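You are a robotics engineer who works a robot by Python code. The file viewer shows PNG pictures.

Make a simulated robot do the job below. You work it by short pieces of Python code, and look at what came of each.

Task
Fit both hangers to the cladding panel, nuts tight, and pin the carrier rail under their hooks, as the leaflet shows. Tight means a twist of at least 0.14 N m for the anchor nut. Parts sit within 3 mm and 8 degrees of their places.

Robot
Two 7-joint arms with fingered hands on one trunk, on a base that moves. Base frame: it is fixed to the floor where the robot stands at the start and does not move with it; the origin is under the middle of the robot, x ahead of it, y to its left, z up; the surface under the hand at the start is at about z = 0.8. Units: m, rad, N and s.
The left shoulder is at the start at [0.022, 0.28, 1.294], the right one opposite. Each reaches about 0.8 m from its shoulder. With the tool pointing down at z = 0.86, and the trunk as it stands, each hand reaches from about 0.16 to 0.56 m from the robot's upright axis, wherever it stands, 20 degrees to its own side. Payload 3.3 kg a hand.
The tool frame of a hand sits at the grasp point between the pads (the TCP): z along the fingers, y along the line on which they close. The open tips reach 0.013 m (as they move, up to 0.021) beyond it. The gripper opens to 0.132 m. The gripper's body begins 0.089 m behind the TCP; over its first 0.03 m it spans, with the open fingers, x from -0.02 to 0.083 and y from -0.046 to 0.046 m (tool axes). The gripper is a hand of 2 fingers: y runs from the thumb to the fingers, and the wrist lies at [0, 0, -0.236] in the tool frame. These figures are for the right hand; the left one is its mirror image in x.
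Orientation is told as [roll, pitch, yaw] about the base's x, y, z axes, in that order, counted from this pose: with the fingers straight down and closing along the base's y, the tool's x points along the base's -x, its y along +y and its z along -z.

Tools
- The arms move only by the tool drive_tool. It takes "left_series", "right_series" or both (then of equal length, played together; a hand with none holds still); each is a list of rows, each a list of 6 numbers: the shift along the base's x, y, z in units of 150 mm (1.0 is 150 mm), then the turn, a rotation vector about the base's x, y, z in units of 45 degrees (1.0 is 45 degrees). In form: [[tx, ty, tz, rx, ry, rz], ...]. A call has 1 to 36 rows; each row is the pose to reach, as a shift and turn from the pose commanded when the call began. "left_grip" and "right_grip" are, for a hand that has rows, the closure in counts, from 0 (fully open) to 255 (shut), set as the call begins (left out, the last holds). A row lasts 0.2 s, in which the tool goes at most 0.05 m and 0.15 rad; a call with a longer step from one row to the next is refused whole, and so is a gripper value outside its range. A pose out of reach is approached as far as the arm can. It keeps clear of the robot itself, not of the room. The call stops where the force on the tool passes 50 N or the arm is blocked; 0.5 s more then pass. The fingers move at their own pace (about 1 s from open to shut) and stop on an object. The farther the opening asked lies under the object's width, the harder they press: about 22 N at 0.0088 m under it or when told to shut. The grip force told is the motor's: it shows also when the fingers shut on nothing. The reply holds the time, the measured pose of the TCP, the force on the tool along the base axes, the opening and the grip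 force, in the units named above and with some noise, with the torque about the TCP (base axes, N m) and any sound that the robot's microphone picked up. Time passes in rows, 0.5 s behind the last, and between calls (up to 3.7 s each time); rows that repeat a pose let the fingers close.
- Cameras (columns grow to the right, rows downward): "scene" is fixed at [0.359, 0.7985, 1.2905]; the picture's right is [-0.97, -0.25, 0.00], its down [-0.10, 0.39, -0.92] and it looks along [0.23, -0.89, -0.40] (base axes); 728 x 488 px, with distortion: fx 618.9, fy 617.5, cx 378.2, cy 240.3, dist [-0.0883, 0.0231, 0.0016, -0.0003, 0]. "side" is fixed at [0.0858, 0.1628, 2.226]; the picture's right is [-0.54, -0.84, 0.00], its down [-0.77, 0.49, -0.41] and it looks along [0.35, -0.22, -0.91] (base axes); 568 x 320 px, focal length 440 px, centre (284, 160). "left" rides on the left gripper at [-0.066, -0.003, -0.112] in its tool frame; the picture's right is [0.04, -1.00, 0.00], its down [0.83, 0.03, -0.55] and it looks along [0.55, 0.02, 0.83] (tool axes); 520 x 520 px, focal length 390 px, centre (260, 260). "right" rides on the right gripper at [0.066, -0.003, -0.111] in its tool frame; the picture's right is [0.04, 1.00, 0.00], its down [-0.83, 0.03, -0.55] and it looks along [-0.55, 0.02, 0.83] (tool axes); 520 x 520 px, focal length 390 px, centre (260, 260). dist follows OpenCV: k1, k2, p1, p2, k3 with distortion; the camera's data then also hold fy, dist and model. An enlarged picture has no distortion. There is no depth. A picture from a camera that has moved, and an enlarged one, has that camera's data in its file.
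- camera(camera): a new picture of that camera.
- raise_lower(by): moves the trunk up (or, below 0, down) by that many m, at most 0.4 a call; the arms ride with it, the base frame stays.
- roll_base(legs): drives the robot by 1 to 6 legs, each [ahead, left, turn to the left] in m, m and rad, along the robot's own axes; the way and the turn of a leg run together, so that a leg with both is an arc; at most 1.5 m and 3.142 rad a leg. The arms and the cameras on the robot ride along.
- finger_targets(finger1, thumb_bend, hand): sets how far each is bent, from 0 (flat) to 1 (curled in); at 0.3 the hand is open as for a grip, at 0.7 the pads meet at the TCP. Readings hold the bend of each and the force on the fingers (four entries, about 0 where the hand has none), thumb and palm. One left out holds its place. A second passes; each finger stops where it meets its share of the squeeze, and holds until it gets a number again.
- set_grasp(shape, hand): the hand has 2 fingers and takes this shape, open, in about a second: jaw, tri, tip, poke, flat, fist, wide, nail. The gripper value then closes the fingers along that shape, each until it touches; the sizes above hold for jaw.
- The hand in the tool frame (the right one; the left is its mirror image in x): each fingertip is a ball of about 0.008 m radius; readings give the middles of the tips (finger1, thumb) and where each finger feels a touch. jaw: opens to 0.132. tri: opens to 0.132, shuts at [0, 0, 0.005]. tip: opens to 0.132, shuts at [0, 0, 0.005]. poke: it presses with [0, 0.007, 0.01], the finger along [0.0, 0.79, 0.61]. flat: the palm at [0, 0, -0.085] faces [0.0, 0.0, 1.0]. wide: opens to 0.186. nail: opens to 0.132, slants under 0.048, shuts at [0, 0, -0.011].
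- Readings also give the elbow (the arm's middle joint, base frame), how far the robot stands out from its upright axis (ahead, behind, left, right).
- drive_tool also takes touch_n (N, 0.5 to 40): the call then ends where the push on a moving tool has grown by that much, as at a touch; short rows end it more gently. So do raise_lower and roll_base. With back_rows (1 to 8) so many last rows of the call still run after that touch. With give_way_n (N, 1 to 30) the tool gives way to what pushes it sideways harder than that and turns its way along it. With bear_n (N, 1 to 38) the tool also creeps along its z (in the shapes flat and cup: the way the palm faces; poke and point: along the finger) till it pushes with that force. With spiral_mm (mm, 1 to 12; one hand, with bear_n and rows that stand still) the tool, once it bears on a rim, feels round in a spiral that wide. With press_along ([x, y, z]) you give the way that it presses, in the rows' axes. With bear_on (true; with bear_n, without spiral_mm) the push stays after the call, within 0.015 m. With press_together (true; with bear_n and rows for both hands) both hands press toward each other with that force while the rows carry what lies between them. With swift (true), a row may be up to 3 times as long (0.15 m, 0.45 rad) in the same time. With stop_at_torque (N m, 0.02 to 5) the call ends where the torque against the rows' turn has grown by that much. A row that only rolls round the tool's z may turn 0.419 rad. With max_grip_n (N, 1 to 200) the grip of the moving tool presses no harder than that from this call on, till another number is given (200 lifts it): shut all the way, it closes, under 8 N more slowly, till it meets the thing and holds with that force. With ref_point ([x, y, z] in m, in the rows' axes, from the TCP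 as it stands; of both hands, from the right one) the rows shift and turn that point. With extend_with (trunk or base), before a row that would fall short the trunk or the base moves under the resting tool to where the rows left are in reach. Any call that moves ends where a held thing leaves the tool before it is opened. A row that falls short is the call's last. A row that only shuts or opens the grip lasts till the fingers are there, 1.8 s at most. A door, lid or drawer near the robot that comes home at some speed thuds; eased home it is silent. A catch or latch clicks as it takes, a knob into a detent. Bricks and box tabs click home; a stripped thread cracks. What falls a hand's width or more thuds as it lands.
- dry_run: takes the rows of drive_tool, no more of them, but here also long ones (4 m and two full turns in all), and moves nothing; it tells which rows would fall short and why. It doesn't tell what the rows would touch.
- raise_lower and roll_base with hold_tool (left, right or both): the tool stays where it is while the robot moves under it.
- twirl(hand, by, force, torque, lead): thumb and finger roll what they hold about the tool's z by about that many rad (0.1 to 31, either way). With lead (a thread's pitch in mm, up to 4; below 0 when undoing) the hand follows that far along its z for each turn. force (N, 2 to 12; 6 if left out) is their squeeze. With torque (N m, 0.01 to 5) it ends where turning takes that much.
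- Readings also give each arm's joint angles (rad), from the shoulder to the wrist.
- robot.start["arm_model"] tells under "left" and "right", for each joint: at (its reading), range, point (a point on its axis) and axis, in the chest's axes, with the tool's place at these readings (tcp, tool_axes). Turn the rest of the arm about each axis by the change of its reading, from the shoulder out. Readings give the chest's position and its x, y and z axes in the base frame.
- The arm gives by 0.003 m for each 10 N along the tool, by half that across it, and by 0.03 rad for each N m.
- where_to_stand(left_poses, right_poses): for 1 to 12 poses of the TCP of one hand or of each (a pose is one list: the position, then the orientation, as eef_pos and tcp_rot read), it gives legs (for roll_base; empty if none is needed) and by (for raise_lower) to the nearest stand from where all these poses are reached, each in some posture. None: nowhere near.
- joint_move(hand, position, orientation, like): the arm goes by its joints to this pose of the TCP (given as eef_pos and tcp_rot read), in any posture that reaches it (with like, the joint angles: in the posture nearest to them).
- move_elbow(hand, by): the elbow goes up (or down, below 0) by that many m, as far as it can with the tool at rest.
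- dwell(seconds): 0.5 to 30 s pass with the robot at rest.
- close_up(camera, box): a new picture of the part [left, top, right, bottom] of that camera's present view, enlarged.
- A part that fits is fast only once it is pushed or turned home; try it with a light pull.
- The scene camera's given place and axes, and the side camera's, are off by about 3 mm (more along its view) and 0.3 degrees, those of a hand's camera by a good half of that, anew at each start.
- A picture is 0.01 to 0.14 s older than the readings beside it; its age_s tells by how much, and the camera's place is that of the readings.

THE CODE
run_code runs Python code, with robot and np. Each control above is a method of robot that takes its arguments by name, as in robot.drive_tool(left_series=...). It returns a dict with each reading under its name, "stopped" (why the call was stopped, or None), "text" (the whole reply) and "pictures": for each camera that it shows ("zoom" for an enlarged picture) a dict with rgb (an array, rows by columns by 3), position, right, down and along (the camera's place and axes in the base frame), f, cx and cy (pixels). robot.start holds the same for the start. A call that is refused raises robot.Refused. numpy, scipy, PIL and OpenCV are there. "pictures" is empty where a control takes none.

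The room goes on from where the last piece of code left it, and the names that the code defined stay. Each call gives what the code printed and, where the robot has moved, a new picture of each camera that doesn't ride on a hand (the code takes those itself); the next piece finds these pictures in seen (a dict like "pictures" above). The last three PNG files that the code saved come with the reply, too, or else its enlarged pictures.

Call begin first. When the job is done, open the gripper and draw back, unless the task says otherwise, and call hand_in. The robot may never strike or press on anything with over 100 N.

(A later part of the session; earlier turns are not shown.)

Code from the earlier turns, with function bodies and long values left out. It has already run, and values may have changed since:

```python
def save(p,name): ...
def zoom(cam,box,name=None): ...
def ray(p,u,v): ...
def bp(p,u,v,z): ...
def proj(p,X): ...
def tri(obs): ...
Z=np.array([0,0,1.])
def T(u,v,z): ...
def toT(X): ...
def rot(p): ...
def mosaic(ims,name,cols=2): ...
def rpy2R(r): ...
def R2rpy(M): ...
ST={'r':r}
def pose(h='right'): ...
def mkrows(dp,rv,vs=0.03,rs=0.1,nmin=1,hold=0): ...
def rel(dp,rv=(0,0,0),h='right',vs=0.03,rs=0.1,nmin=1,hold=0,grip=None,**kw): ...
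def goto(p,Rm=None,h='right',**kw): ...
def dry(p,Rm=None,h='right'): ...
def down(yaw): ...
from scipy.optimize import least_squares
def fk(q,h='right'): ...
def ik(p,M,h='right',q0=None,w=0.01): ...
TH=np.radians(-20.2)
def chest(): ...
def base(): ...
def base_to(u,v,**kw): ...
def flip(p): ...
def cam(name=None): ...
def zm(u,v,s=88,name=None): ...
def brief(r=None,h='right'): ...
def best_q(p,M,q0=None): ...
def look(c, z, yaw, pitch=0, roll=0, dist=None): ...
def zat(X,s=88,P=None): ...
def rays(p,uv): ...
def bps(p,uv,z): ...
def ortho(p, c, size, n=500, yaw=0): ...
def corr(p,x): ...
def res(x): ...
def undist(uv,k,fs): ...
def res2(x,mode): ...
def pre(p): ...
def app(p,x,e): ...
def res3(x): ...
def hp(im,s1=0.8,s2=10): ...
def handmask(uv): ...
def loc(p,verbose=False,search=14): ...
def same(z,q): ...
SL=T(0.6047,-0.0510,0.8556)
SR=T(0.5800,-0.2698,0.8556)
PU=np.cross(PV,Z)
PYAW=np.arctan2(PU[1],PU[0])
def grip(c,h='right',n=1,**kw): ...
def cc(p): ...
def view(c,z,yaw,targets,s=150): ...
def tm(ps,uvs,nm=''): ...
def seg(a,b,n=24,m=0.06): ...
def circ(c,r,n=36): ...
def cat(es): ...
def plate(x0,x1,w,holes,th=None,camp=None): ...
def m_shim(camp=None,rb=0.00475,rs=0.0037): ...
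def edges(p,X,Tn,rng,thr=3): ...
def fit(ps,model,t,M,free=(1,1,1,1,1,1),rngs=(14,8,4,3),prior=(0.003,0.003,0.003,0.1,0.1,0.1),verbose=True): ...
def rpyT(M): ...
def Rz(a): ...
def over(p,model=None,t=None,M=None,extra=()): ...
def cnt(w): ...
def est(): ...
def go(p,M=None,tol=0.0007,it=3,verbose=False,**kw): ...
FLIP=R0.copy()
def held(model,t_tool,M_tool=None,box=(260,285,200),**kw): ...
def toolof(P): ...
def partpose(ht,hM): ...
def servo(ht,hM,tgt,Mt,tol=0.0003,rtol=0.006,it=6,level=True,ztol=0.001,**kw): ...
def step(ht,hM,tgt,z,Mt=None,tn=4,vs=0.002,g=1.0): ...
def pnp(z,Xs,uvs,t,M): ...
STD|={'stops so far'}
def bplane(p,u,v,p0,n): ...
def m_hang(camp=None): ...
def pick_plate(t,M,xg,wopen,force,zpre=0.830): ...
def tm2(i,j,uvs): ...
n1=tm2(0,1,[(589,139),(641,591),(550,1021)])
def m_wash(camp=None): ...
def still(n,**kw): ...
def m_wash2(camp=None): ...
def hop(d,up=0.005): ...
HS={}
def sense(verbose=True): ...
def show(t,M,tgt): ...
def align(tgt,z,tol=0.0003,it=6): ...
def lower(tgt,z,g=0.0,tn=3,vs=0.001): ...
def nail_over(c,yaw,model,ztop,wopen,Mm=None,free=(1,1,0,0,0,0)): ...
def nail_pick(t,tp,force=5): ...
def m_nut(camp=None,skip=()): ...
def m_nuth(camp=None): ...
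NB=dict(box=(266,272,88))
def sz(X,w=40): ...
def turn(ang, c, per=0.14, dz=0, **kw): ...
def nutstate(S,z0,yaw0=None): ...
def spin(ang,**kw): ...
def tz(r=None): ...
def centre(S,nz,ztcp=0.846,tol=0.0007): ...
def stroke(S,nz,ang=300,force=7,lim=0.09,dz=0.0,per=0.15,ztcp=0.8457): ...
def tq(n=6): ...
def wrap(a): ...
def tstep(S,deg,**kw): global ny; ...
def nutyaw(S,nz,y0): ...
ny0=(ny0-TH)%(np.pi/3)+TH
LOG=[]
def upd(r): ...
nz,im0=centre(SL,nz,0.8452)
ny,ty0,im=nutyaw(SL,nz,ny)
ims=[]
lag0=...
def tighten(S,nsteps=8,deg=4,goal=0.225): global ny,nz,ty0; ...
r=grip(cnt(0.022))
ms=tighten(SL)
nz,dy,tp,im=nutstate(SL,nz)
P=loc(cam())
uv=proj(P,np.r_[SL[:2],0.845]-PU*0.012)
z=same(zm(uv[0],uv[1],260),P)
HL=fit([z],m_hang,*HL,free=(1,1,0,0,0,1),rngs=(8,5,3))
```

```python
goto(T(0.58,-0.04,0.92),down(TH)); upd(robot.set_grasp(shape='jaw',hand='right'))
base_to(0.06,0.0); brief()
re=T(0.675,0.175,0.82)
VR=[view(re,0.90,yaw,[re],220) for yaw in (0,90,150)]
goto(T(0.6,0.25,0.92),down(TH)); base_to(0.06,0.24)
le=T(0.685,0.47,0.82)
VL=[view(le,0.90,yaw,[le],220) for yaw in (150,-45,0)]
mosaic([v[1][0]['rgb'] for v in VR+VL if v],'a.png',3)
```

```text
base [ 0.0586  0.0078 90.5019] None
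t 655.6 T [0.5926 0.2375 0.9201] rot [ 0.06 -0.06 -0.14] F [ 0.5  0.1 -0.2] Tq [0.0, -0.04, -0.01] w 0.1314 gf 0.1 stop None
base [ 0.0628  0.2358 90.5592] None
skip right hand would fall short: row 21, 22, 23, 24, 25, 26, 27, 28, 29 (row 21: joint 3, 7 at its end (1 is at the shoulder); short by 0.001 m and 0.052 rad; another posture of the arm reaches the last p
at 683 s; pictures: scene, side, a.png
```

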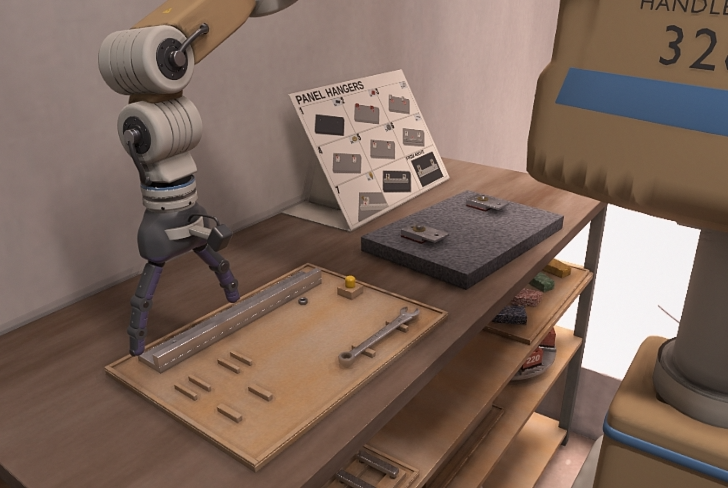

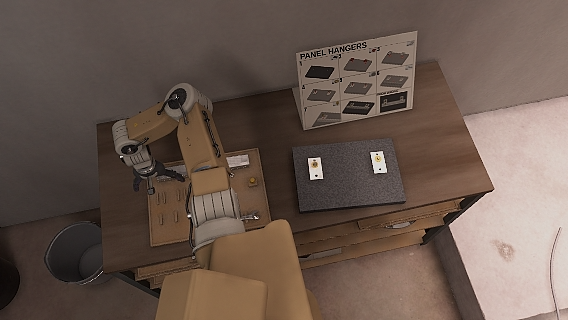

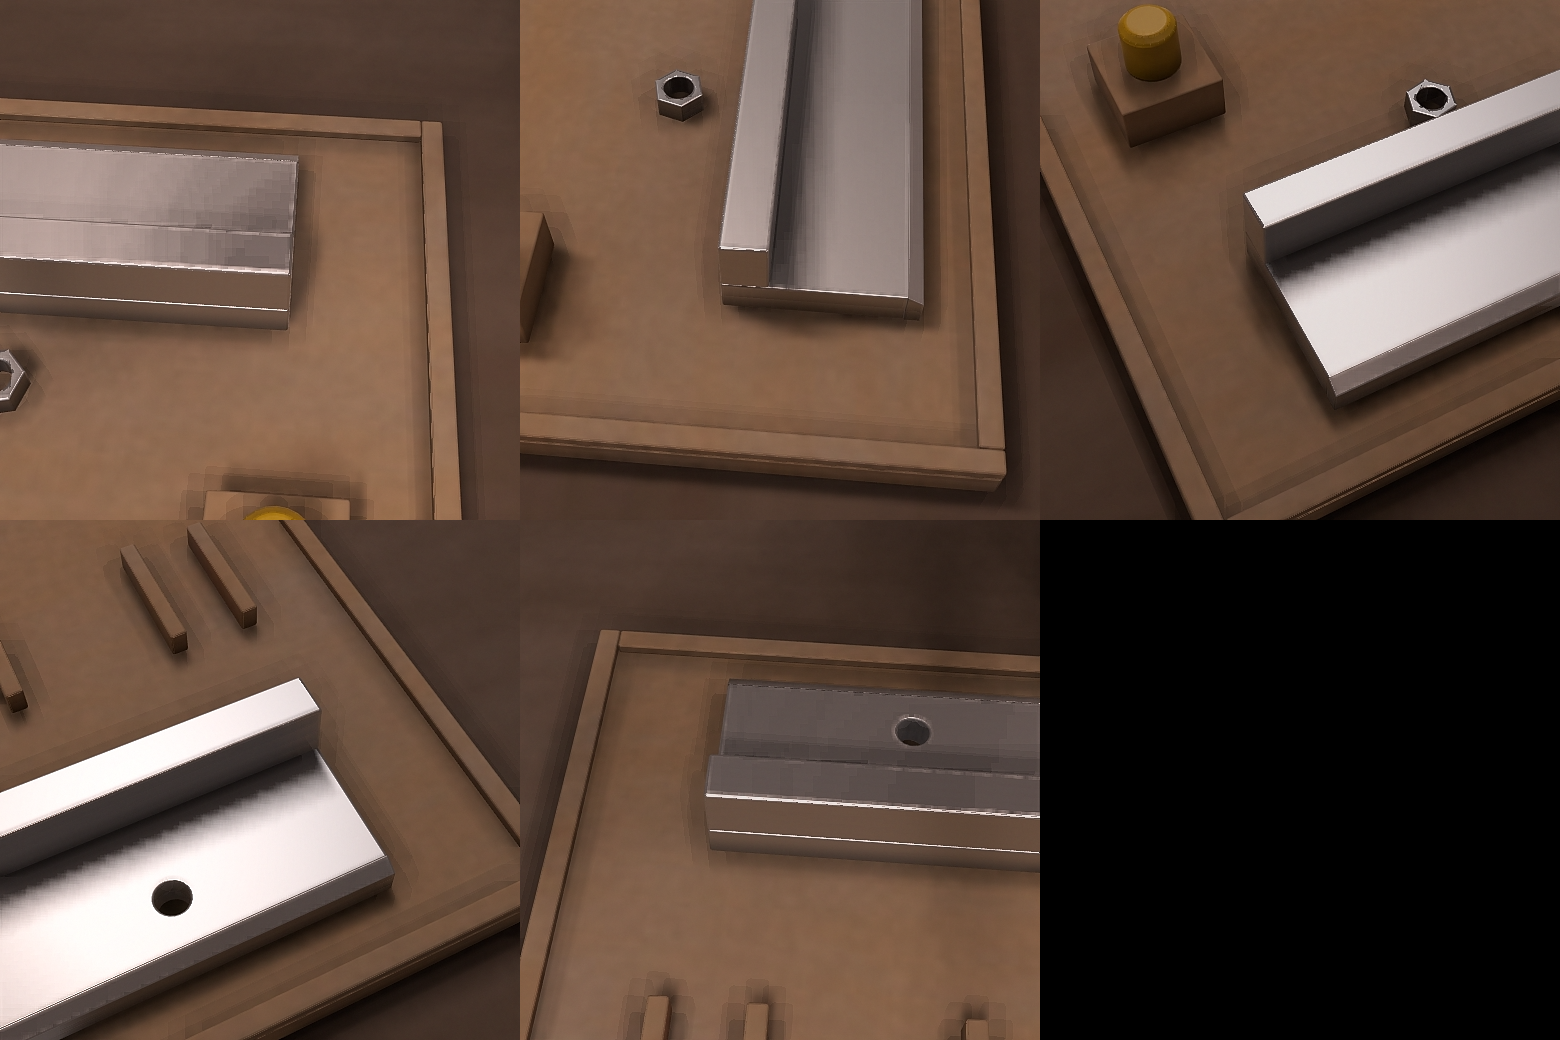

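```python
A=[v[1][0] for v in VR]; B=[v[1][0] for v in VL if v]
rf=tm(A,[(290,273),(720,248),(1244,193)],'R top front'); rb=tm(A,[(291,234),(769,250),(1265,226)],'R top back')
rt=tm(A,[(297,163),(907,297),(1331,377)],'R tongue chamfer start')
lf=tm(B,[(300,678),(706,793)],'L top front'); lb=tm(B,[(320,709),(709,755)],'L top back'); lt=tm(B,[(387,856),(728,685)],'L tongue'); rh=tm(B,[(172,897),(912,730)],'hole')
ya=(lf+lb-rf-rb); ya[2]=0; L_=np.linalg.norm(ya)/2; ya/=np.linalg.norm(ya); xa=np.cross(ya,Z); print('len',L_,'yaw',np.degrees(np.arctan2(xa[1],xa[0])-TH))
for nm,x in dict(rf=rf,rb=rb,rt=rt,lf=lf,lb=lb,lt=lt,hole=rh).items(): print(nm,np.round([(x-lf)@xa*1000,(x-lf)@ya*1000,x[2]*1000],1))
p0=bp(A[1],720-520,248,rf[2])
for uv in [(720,248),(769,250),(723,285),(769,288),(723,304),(907,297),(923,306),(922,320),(905,319)]:
    x=bplane(A[1],uv[0]-520,uv[1],p0,ya); print(uv,((x-p0)@xa*1000).round(1),((x[2]-p0[2])*1000).round(1))
print('nut to rail',(n1-rf)@xa)
Xc,Tn=circ(rh,0.0043); e,n,ok=edges(B[0],Xc,Tn,7); Y=bps(B[0],e[ok],rh[2]); s=least_squares(lambda q:np.linalg.norm(Y[:,:2]-q[:2],axis=1)-q[2],np.r_[rh[:2],0.004],loss='cauchy',f_scale=1e-4,x_scale=1e-3); print('hole d',s.x[2]*2000)
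RAIL0=(lf,xa,ya,rh)
```

```text
R top front [0.6613 0.1674 0.836 ] [0.0001, 0.0004, 0.0004]
R top back [0.6723 0.1675 0.8359] [0.0003, 0.0006, 0.0005]
R tongue chamfer start [0.7063 0.1663 0.8197] [0.0002, 0.0001, 0.0002]
L top front [0.6715 0.4873 0.8346] [0.0007, 0.0007]
L top back [0.6821 0.4872 0.8345] [0.0004, 0.0004]
L tongue [0.7169 0.4862 0.818 ] [0.0006, 0.0006]
hole [0.7031 0.4368 0.819 ] [0.0004, 0.0004]
len 0.3199159370598652 yaw -1.7880831663944357
rf [  -0.2 -320.   836. ]
rb [  10.8 -319.6  835.9]
rt [  44.7 -319.8  819.7]
lf [  0.    0.  834.6]
lb [ 10.6   0.3 834.5]
lt [ 45.4   0.3 818. ]
hole [ 33.2 -49.5 819. ]
(720, 248) 0.0 0.0
(769, 250) 11.2 0.6
(723, 285) 0.0 -16.1
(769, 288) 11.2 -16.0
(723, 304) -0.4 -25.3
(907, 297) 44.6 -15.6
(923, 306) 49.0 -19.2
(922, 320) 49.7 -26.1
(905, 319) 45.4 -26.2
nut to rail -0.021000942190354904
hole d 9.26596533996384
at 683 s; pictures: none, as the robot has not moved
```

```python
goto(T(0.62,0.42,0.90),down(TH-np.radians(8)))
base_to(0.055,0.0); brief()
upd(robot.set_grasp(shape='nail',hand='right')); grip(cnt(0.03))
yn=TH-np.radians(10)
t,M,tp,im=nail_over(n1,yn,m_nut,0.8152,0.023,Mm=Rz(TH+np.radians(-18.7)),free=(1,1,0,0,0,1)); brief()
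mosaic([im,sz(n1)],'a.png')
```

```text
base [ 0.0498 -0.002  90.5592] None
t 685.9 T [0.6138 0.1806 0.8983] rot [ 0.06  0.11 -8.28] F [0.3 0.7 0.2] Tq [0.0, 0.02, 0.02] w 0.1314 gf 0.1 stop None
fit n 102 med 1.44 inl 0.4 T [0.6429 0.2361 0.8152] rpy [  0.     0.   -18.15]
fit n 102 med 1.6 inl 0.42 T [0.643  0.2362 0.8152] rpy [  0.    0.  -18.5]
[ 0.5038  0.6829 -2.5627]
t 694.1 T [0.6424 0.2361 0.8125] rot [ 0.11  0.11 -9.99] F [0.9 0.8 0.2] Tq [-0.01, 0.0, 0.02] w 0.0226 gf 0.0 stop None
at 694 s; pictures: scene, side, a.png
```

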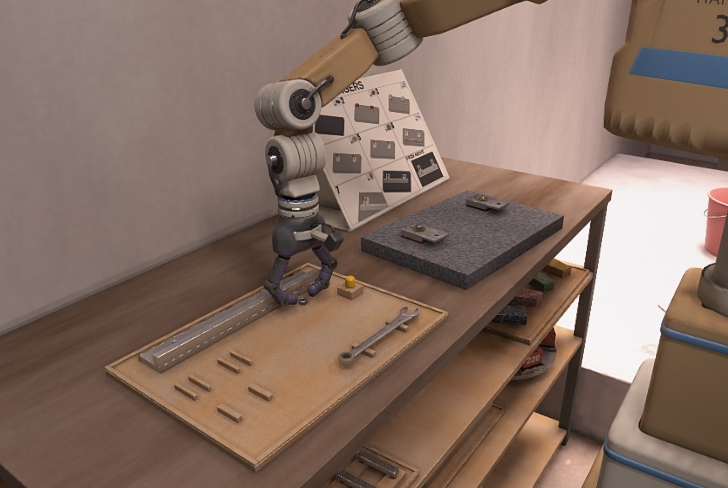

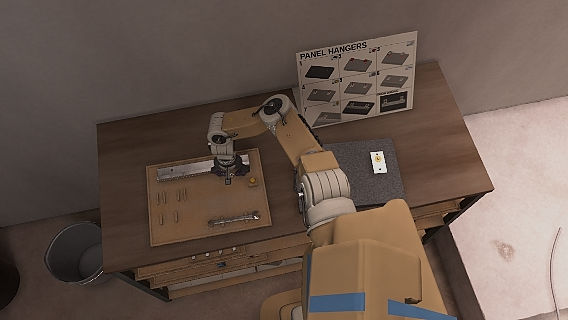

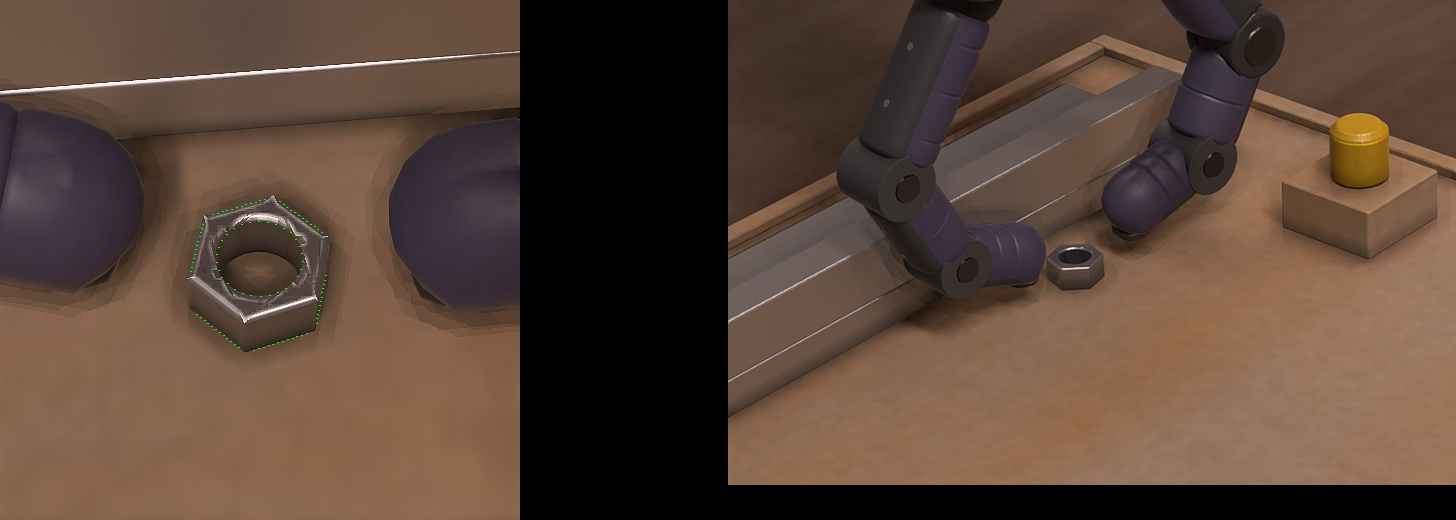

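```python
rel([0,0,0],[0,0,-np.radians(2)])
im1,im2=nail_pick(t,tp)
ht,hM,im=held(m_nuth,np.array([0.0,-0.0005,-0.0058]),FLIP,prior=(0.002,0.002,0.002,0.1,0.1,0.1),rngs=(35,25,14,8,4,3),**NB)
mosaic([im1,im2,im],'a.png',3)
```

```text
t 697.0 T [0.6424 0.2353 0.806 ] rot [ -0.4  -0.4 -12. ] F [ 0.7 -1.1  3.2] Tq [0.0, -0.01, 0.01] w 0.0234 gf 0.0 stop None
[2.2, 0.0, 0.0, 0.1, 1.4, 0.1] [[0.0005, 0.0173, -0.0035], [-0.0006, -0.0203, -0.0029]]
t 698.8 T [0.642  0.2355 0.8055] rot [ -0.4  -0.4 -12. ] F [-0.2 -0.1  2.7] Tq [0.02, -0.04, -0.01] w 0.0105 gf 4.8 stop None
[4.6, 0.0, 0.0, 0.0, 4.1, 0.0] [[0.0001, 0.0069, -0.009], [0.0005, -0.0077, -0.0104]] [[0.0001, 0.0119, -0.0119], [0.0, -0.0133, -0.0121]]
t 700.0 T [0.6419 0.235  0.828 ] rot [ -0.4   -0.34 -12.  ] F [-0.9 -0.4  0.2] Tq [0.01, -0.01, -0.01] w 0.0093 gf 5.1 stop None
[2.5, 0.0, 0.1, 0.0, 2.8, 0.1] [[0.0001, 0.0051, -0.0047], [-0.0006, -0.0078, -0.0056]] [[0.0005, 0.0117, -0.0109], [0.0002, -0.0123, -0.0118]]
held at [-1.06 -1.28 -4.72] rpy [ 3.69  3.3  -3.74]
at 700 s; pictures: scene, side, a.png
```

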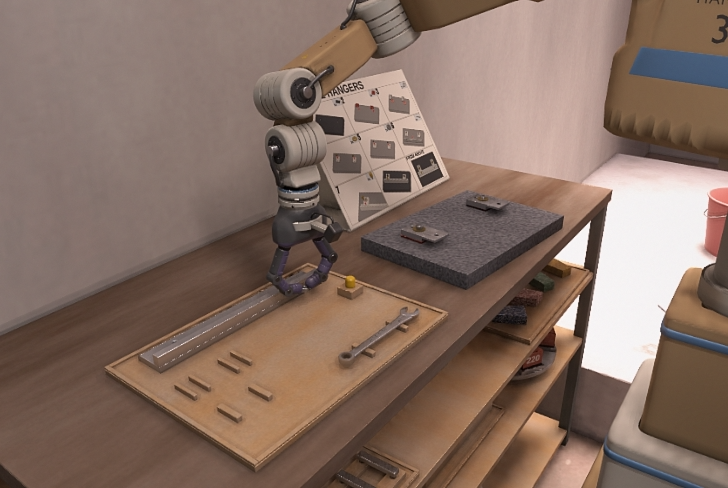

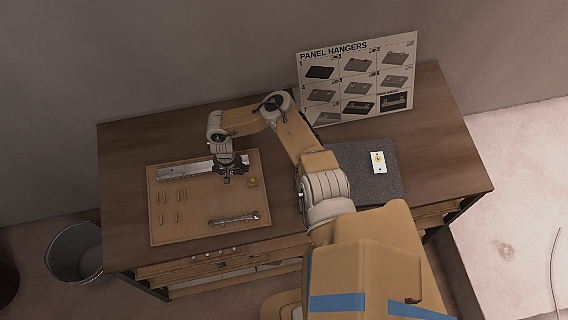

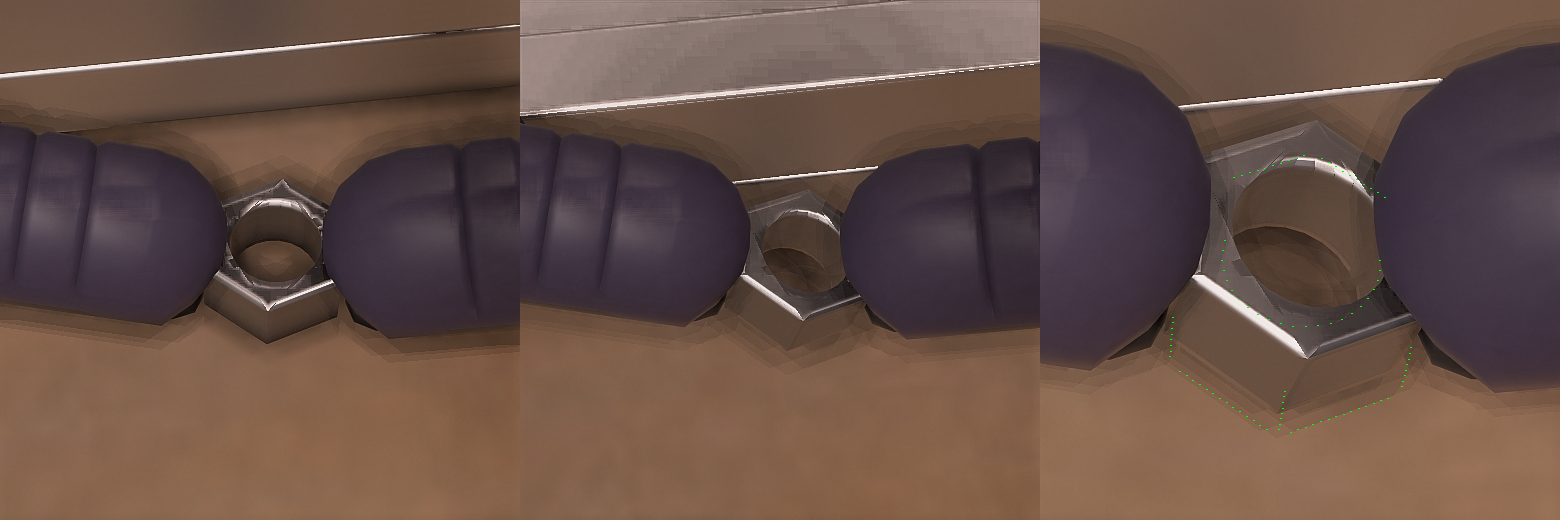

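```python
nfree=T(0.58,0.27,0.8152)
goto(np.r_[nfree[:2],0.82],down(TH-np.radians(10)),vs=0.01)
r=rel(-Z*0.016,vs=0.001,touch_n=2); brief(r)
r=still(6,bear_n=3); brief(r); im0=zm(260,270,160)['rgb']
grip(cnt(0.024)); rel(Z*0.012,vs=0.004)
P=cc(cam()); uv=proj(P,nfree); z=same(zm(uv[0],uv[1],160),P)
t,M=fit([z],m_nut,nfree,Rz(TH-np.radians(12)),free=(1,1,0,0,0,1),rngs=(35,20,12,6,3),prior=(0.003,0.003,0.003,0.1,0.1,0.3))
mosaic([im0,over(z,m_nut,t,M)],'a.png')
```

```text
t 705.2 T [0.5806 0.2696 0.8092] rot [  0.34   0.29 -10.05] F [-0.5  0.3  0.3] Tq [0.01, -0.06, 0.01] w 0.0091 gf 5.2 stop stopped in row 13 (right hand): the force on the tool changed by as much as was asked; the commanded pose now lies on the row's line, as far along as the tool got
    > stopped in row 13 (right hand): the force on the tool changed by as much as was asked; the commanded pose now lies on the row's line, as far along as the tool got
t 706.5 T [0.5811 0.2703 0.8095] rot [  0.34   0.29 -10.05] F [-1.3  1.5  1.2] Tq [-0.02, 0.02, -0.02] w 0.0091 gf 5.1 stop None
fit n 102 med 1.06 inl 0.46 T [0.5821 0.2685 0.8152] rpy [  0.     0.   -11.49]
at 709 s; pictures: scene, side, a.png
```

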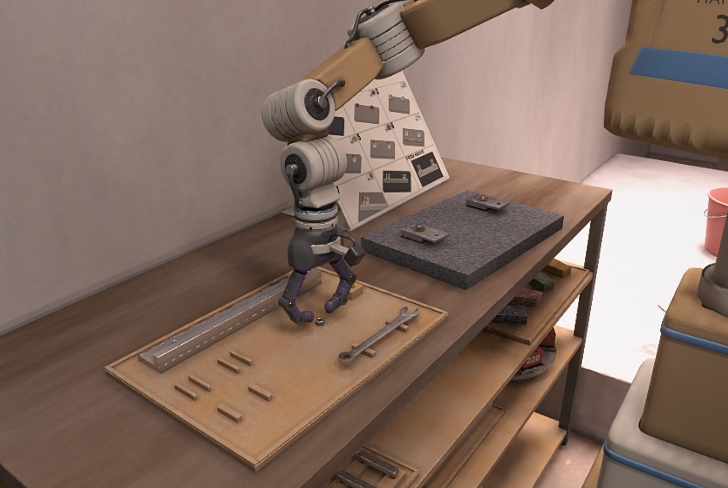

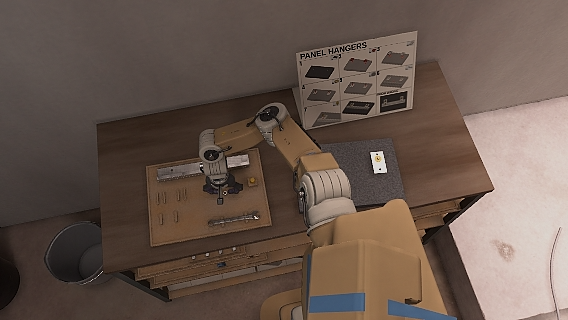

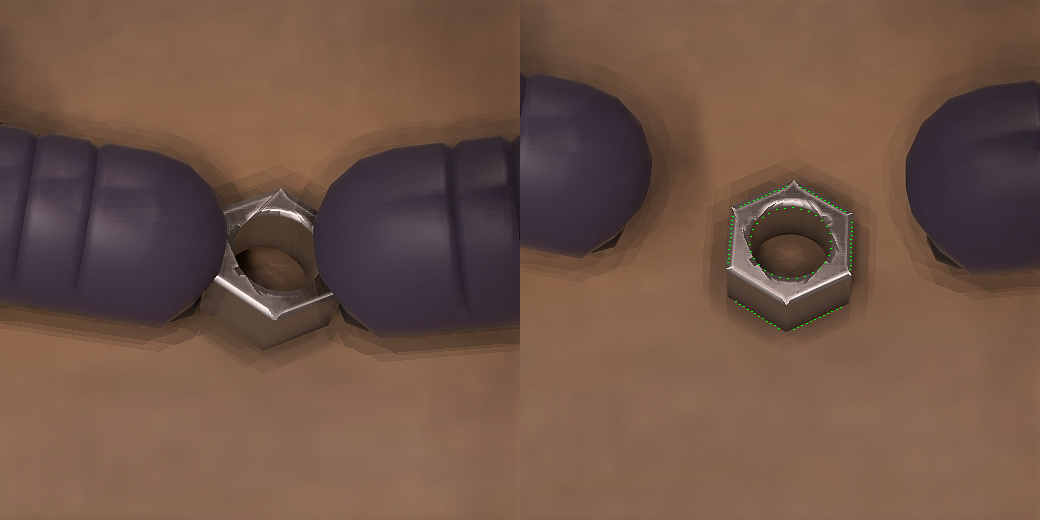

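```python
yn=np.arctan2(M[1,0],M[0,0])
t,M,tp,im=nail_over(t,yn,m_nut,0.8152,0.023,Mm=M,free=(1,1,0,0,0,1)); brief()
im1,im2=nail_pick(t,tp)
ht,hM,im=held(m_nuth,np.array([0.0,-0.001,-0.0058]),FLIP,prior=(0.002,0.002,0.002,0.1,0.1,0.1),rngs=(25,14,8,4,3),**NB)
mosaic([im1,im2,im],'a.png',3)
```

```text
fit n 102 med 1.57 inl 0.36 T [0.5812 0.2681 0.8152] rpy [  0.     0.   -11.47]
fit n 102 med 1.64 inl 0.36 T [0.5814 0.2686 0.8152] rpy [  0.     0.   -11.55]
[ 0.2318  0.1515 -2.2899]
t 714.2 T [0.5818 0.2682 0.8138] rot [ -0.06  -0.11 -11.31] F [0.6 0.5 0.5] Tq [0.01, -0.01, 0.0] w 0.0235 gf 0.0 stop None
t 716.5 T [0.5814 0.2689 0.8057] rot [ -0.06  -0.17 -11.43] F [ 1.3 -1.   4.3] Tq [0.0, 0.0, 0.01] w 0.0239 gf 0.0 stop None
[2.2, 0.0, 0.0, 0.0, 2.8, 0.0] [[0.0008, 0.0172, -0.0036], [-0.0001, -0.0201, -0.0044]]
t 718.3 T [0.5811 0.2689 0.8056] rot [ -0.06  -0.17 -11.37] F [ 0.  -1.5  4. ] Tq [0.0, -0.01, 0.02] w 0.0098 gf 4.7 stop None
[4.5, 0.0, 0.0, 0.1, 5.4, 0.0] [[-0.0006, 0.0056, -0.0096], [0.0003, -0.0084, -0.0095]] [[-0.0011, 0.0099, -0.0121], [-0.0001, -0.0136, -0.0115]]
t 719.3 T [0.5825 0.269  0.8276] rot [  0.06  -0.17 -11.37] F [ 0.1 -0.5 -0.2] Tq [0.0, -0.01, 0.0] w 0.0078 gf 5.2 stop None
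[3.7, 0.0, 0.1, 0.0, 3.8, 0.0] [[-0.0006, 0.0049, -0.0044], [-0.0007, -0.0078, -0.0043]] [[-0.0004, 0.0113, -0.0106], [0.0, -0.0122, -0.012]]
held at [ 0.01 -1.16 -4.52] rpy [ 2.52 -1.85  1.91]
at 719 s; pictures: scene, side, a.png
```

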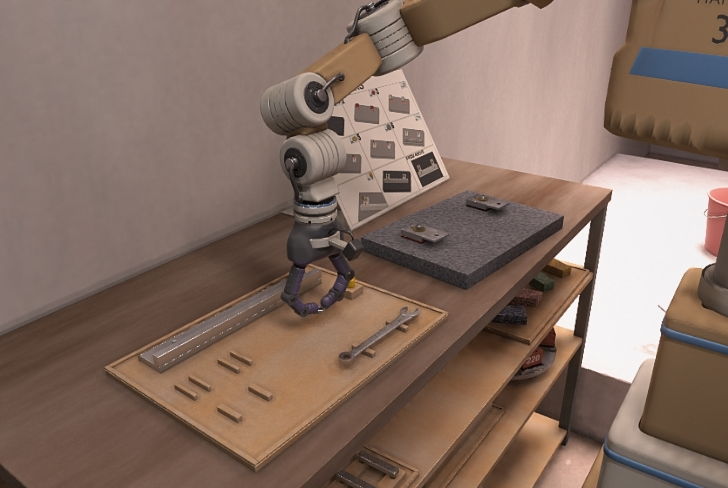

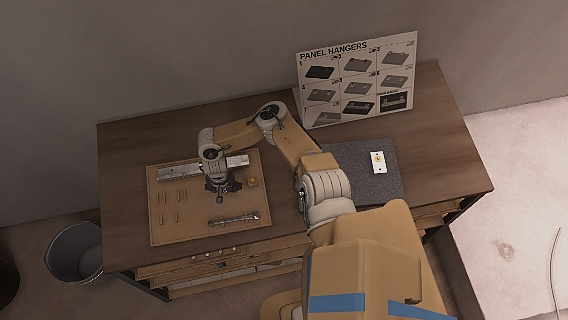

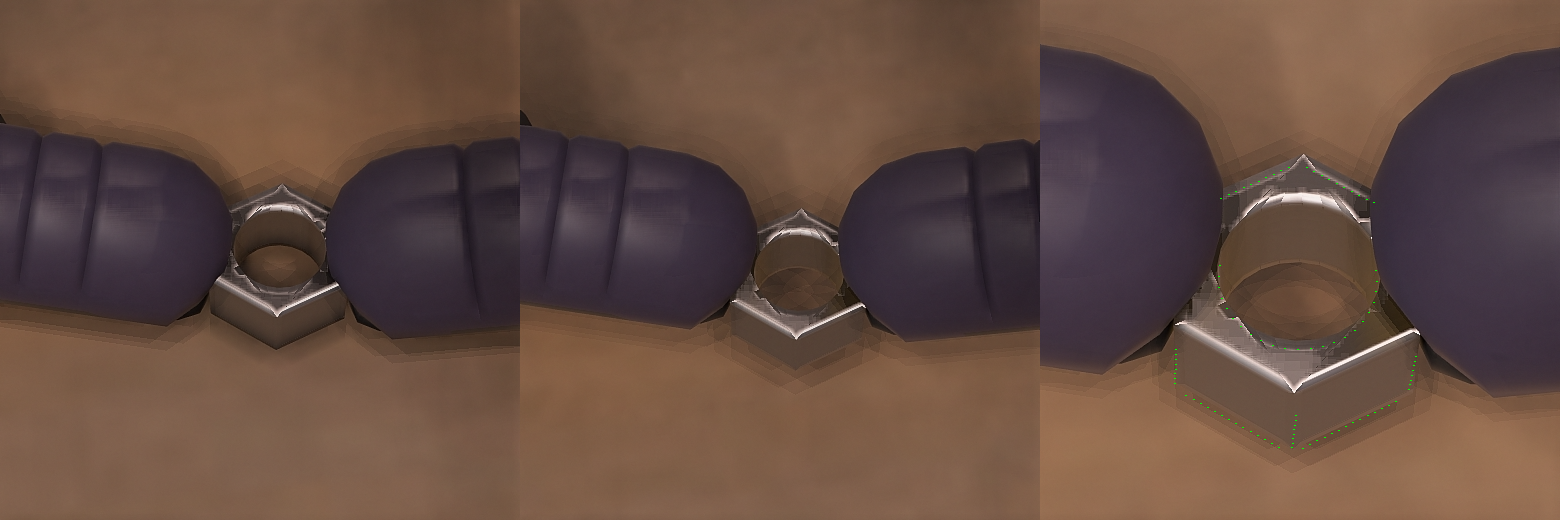

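```python
goto(T(0.57,0.23,0.89),down(TH+np.radians(100)),vs=0.015,rs=0.1)
base_to(0.05,-0.36); brief()
goto(np.r_[SR[:2],0.885],down(TH+np.radians(160)),vs=0.015)
ys=TH+np.radians(215); print(dry(np.r_[SR[:2],0.88],down(ys))[:60])
r=goto(np.r_[SR[:2],0.88],down(ys),vs=0.015); brief(r); print(r['right_joint angles'],r.get("right joints allow a turn about the tool's z of"))
ht,hM,im=held(m_nuth,np.array([0.0,-0.001,-0.0058]),FLIP,prior=(0.002,0.002,0.002,0.1,0.1,0.1),rngs=(14,8,4,3),**NB)
HS.update(model=m_nuth,box=NB['box'],t=ht,M=hM,z=-0.0055,extra=[SR])
t,M,P=align(SR,SR[2]+0.0065+0.002,tol=0.0004,it=8)
mosaic([im,HS['im']],'a.png')
```

```text
base [ 0.0568 -0.3638 90.33  ] None
t 726.4 T [ 0.5693 -0.1316  0.892 ] rot [ 0.    0.46 99.67] F [ 0.2 -0.3  0. ] Tq [0.03, -0.02, 0.02] w 0.0077 gf 4.9 stop None
every row is in reach
right fingertips at the last pose, as 
t 731.6 T [ 0.5809 -0.2706  0.8793] rot [  -0.63   -0.29 -145.21] F [ 0.1 -0.6 -0.2] Tq [0.03, 0.0, -0.02] w 0.0073 gf 5.1 stop None
[-0.183, 1.85, -1.131, 2.084, -0.234, -0.218, -1.995] [5.061, -1.047]
held at [ 0.83 -1.42 -6.33] rpy [ 0.6  -0.59 -0.08]
  z 0.886 err [-0.35 -0.73] rpy [   0.06   -0.94 -145.33] held [ 0.32 -1.41 -5.5 ] F [ 0.1 -0.6 -0.2] w 0.0073 
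  z 0.8631 err [-0.13  0.8 ] rpy [  -0.48   -0.86 -145.38] held [ 0.42 -1.16 -5.5 ] F [ 0.1 -0.6 -0.2] w 0.0069 
  z 0.8648 err [-0.48  0.29] rpy [  -0.59   -0.72 -145.4 ] held [ 0.42 -1.17 -5.5 ] F [0.4 0.8 0. ] w 0.0069 
  z 0.8648 err [0.33 0.16] rpy [  -0.67   -0.68 -145.4 ] held [ 0.41 -1.15 -5.5 ] F [-0.2 -0.3 -0.6] w 0.0069
at 736 s; pictures: scene, side, a.png
```

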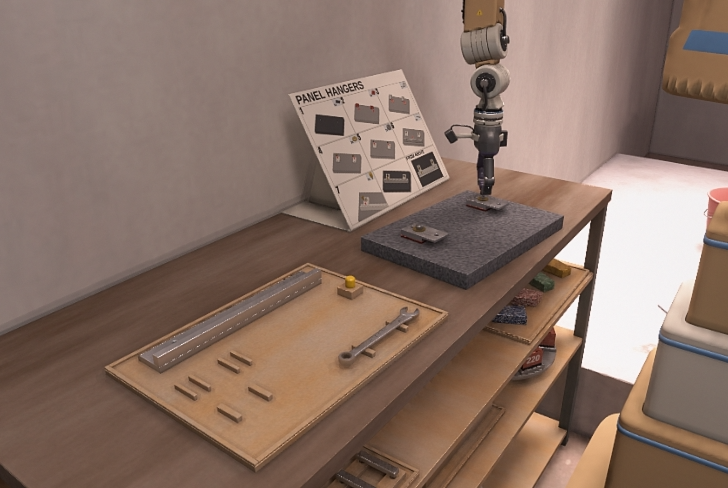

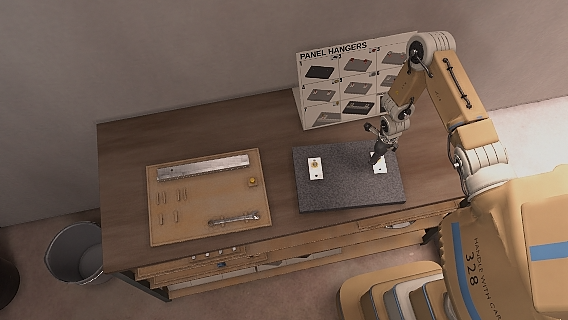

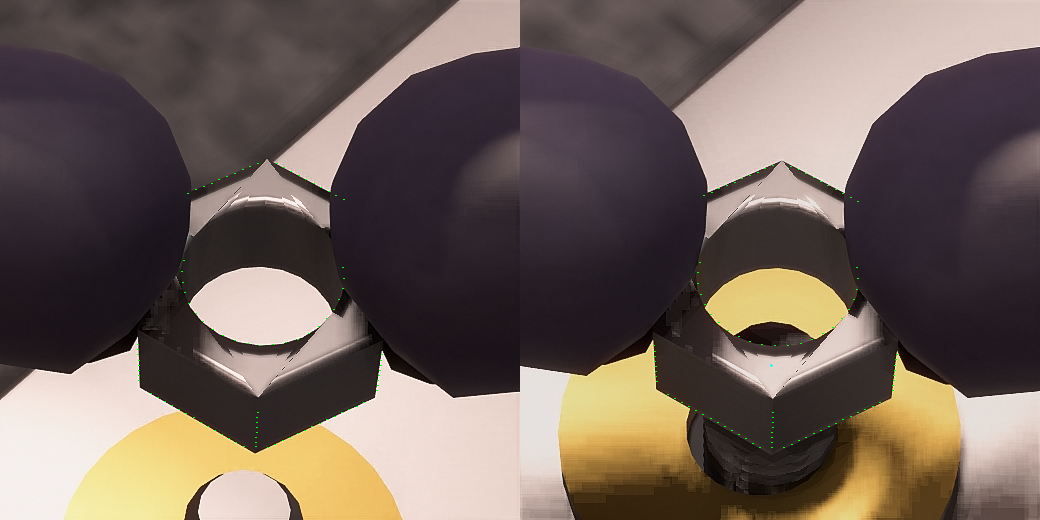

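```python
HS['z']=-0.0047
t,M,P=sense(); show(t,M,SR)
ims=[]
t,M,r=lower(SR,0.8614,tn=2,g=0.6); ims.append(HS['im'])
if not r['stopped']:
    t,M,r=lower(SR,0.858,tn=2,g=0.4); ims.append(HS['im'])
print(r['right_finger forces'],r['right_touch'])
mosaic(ims,'a.png')
```

```text
z 0.864 err [0.74 0.44] rpy [  -0.7    -0.66 -145.41] held [-0.07 -1.15 -4.7 ] F [-0.2 -0.3 -0.6] w 0.0069 
  z 0.8612 err [ 0.39 -0.58] rpy [  -0.63   -0.78 -145.41] held [-0.07 -1.13 -4.7 ] F [ 0.  -0.1 -0.5] w 0.0069 
  z 0.8588 err [0.09 0.07] rpy [  -0.04   -0.56 -145.31] held [ 0.16 -1.18 -4.7 ] F [0.2 0.1 1.9] w 0.0069 
[4.7, 0.0, 0.1, 0.0, 4.6, 0.0] [[-0.0004, 0.0053, -0.0043], [-0.0006, -0.0083, -0.004]]
at 738 s; pictures: scene, side, a.png
```

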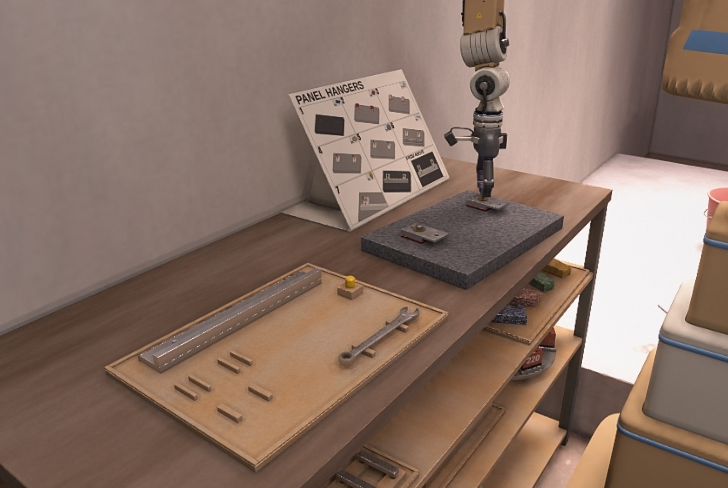

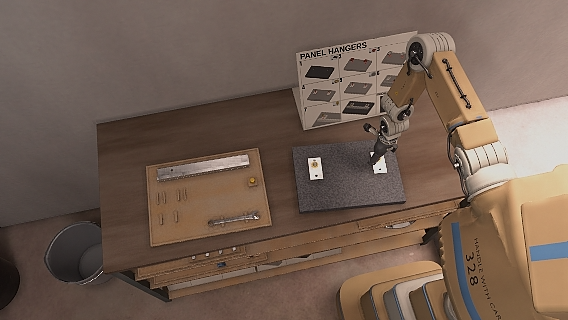

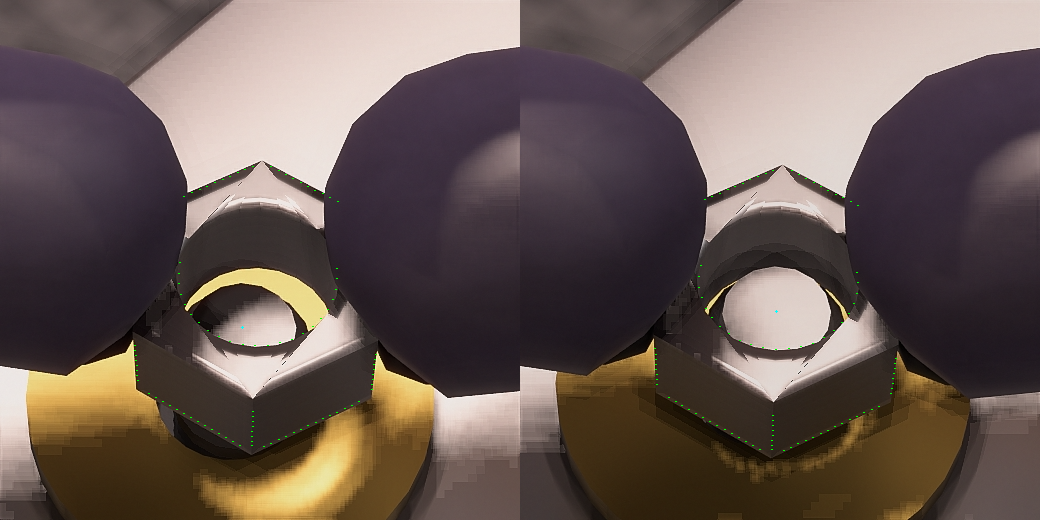

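```python
ims=[]
for i in range(2):
    c=pose()[1]@HS['t']
    r=turn(2.3,c,bear_n=2,stop_at_torque=0.12); brief(r)
    t,M,P=sense(); show(t,M,SR); ims.append(HS['im'])
    if r['stopped']: break
if not r['stopped']:
    r=grip(cnt(0.024)); nz,dy,tp,im0=nutstate(SR,0.8582); ims.append(im0)
mosaic(ims,'a.png',3)
```

```text
t 741.7 T [ 0.5787 -0.2693  0.8535] rot [-0.11  0.11 83.17] F [-0.2 -1.7  2.2] Tq [-0.01, 0.0, 0.04] w 0.0071 gf 5.2 stop None
  z 0.8581 err [ 0.02 -0.22] rpy [-0.33 -0.62 83.64] held [ 0.01 -0.67 -4.7 ] F [-0.2 -1.7  2.2] w 0.0071 
t 745.6 T [ 0.5804 -0.268   0.8526] rot [ -0.23   0.06 -48.78] F [ 0.4 -3.6  1.9] Tq [-0.02, -0.02, -0.03] w 0.0072 gf 5.5 stop None
  z 0.8576 err [-0.18  0.22] rpy [ -0.13  -0.52 -48.06] held [-0.14 -1.04 -4.7 ] F [ 0.4 -3.6  1.9] w 0.0072 
  nut top z 0.8584 xy [-0.04  0.05] yaw 11.6 vs hand 0.2 score 0.74 | tcp [0.41 0.87] 0.8521
at 747 s; pictures: scene, side, a.png
```

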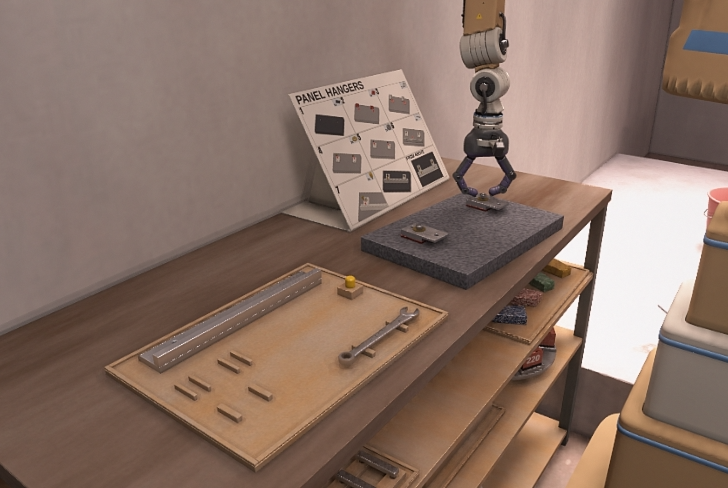

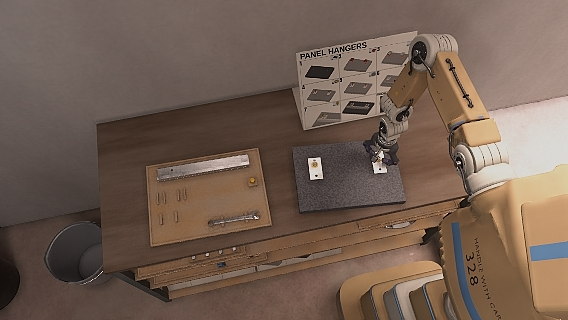

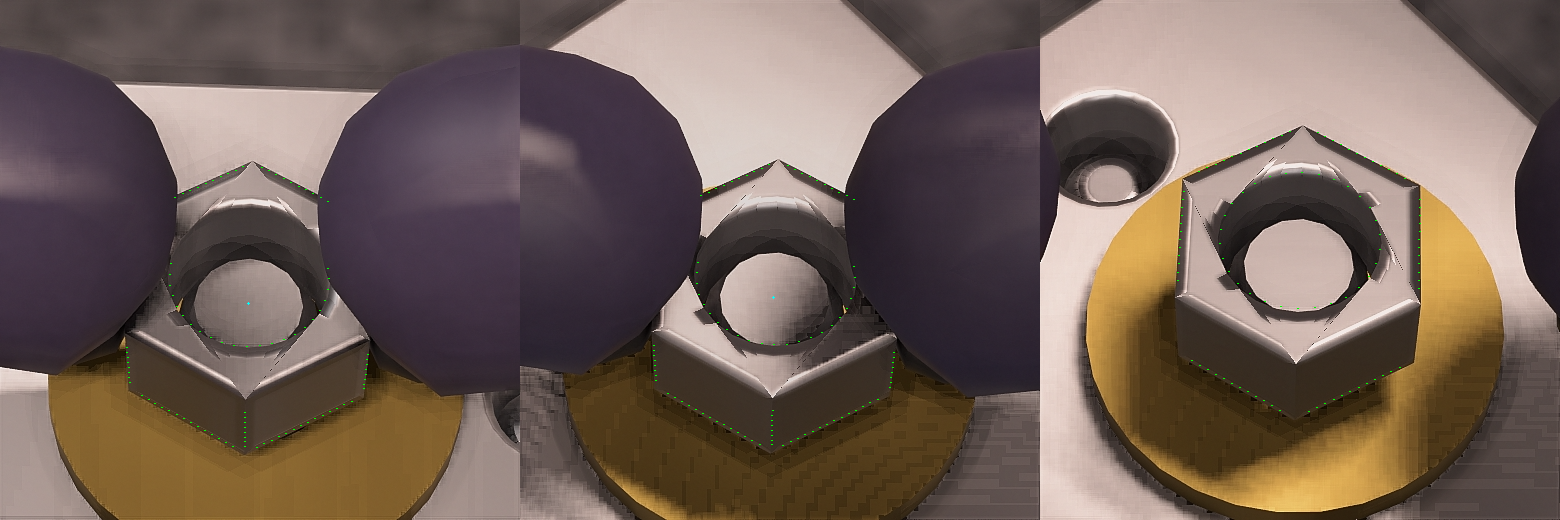

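```python
rel(np.r_[(SR-tp)[:2],0.849-tp[2]]); spin(-np.radians(300))
ims=[]
for i in range(3):
    nz,done,r=stroke(SR,nz,dz=0.0005,per=0.2,ztcp=0.846)
    print('  running torque',tq(8)[2])
    if r['stopped']: break
    grip(cnt(0.025)); spin(-np.radians(300)); nz,dy,tp,im=nutstate(SR,nz); ims.append(im)
mosaic(ims,'a.png',3)
```

```text
nut top z 0.8584 xy [0.01 0.06] yaw 11.9 vs hand 0.4 score 0.68 | tcp [-0.2   0.05] 0.8496
  nut top z 0.8583 xy [0.02 0.03] yaw 11.7 vs hand 0.4 score 0.66 | tcp [ 0.88 -0.5 ] 0.8458
  nut top z 0.8584 xy [0.   0.06] yaw 11.5 vs hand 0.3 score 0.65 | tcp [-0.5   0.31] 0.8464
  nut top z 0.8584 xy [0.02 0.05] yaw 11.7 vs hand 0.5 score 0.68 | tcp [ 0.12 -0.03] 0.8458
  grip 0.0098 [4.1, 0.1, 0.1, 0.1, 2.8, 0.0] [[0.0004, 0.0059, -0.0111], [-0.0011, -0.0065, -0.0126]] [ 0.5 -0.9 -1.4]
t 759.2 T [ 0.5813 -0.2684  0.8456] rot [ -0.34  -0.23 -48.61] F [1.1 1.6 1.3] Tq [0.01, -0.01, 0.03] w 0.0091 gf 6.9 stop None
  turned 299.1
  running torque 0.007499999999999999
  nut top z 0.8573 xy [0.06 0.03] yaw 14.3 vs hand 2.9 score 0.64 | tcp [-0.08  1.21] 0.8446
  nut top z 0.8573 xy [0.06 0.03] yaw 14.2 vs hand 2.9 score 0.64 | tcp [-0.08  1.22] 0.8446
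  nut top z 0.8573 xy [0.03 0.05] yaw 15.3 vs hand 0.9 score 0.69 | tcp [ 0.23 -1.16] 0.8453
  nut top z 0.8572 xy [0.04 0.04] yaw 17.9 vs hand 3.6 score 0.68 | tcp [-0.32  0.2 ] 0.8458
  nut top z 0.8573 xy [0.03 0.05] yaw 14.7 vs hand -3.3 score 0.7 | tcp [-0.04 -0.07] 0.8468
  grip 0.0105 [3.5, 0.1, 0.0, 0.1, 2.6, 0.0] [[0.0003, 0.0059, -0.01], [0.0, -0.0068, -0.0096]] [ 1.5  0.1 -0.5]
t 777.0 T [ 0.5811 -0.2687  0.8467] rot [ -0.29  -0.23 -42.25] F [-0.6 -0.   0.3] Tq [-0.01, -0.01, 0.03] w 0.0085 gf 7.1 stop None
  turned 299.3
  running torque -0.0037500000000000016
  nut top z 0.8563 xy [0.03 0.05] yaw 18.5 vs hand 0.6 score 0.67 | tcp [ 0.27 -0.16] 0.8463
  nut top z 0.8563 xy [0.01 0.06] yaw 19.3 vs hand 1.4 score 0.68 | tcp [ 0.27 -0.16] 0.8463
  grip 0.0091 [5.8, 0.1, 0.0, 0.0, 4.0, 0.0] [[-0.0006, 0.006, -0.0081], [0.0001, -0.007, -0.0091]] [ 2.1 -0.9  0.1]
t 793.0 T [ 0.5802 -0.2696  0.8461] rot [ -0.29  -0.11 -42.48] F [0.4 2.9 1.8] Tq [-0.04, 0.06, -0.03] w 0.0097 gf 7.4 stop None
  turned 299.1
  running torque 0.00625
  nut top z 0.8552 xy [0.06 0.06] yaw 18.2 vs hand 0.1 score 0.76 | tcp [-0.34 -0.47] 0.8454
at 802 s; pictures: scene, side, a.png
```

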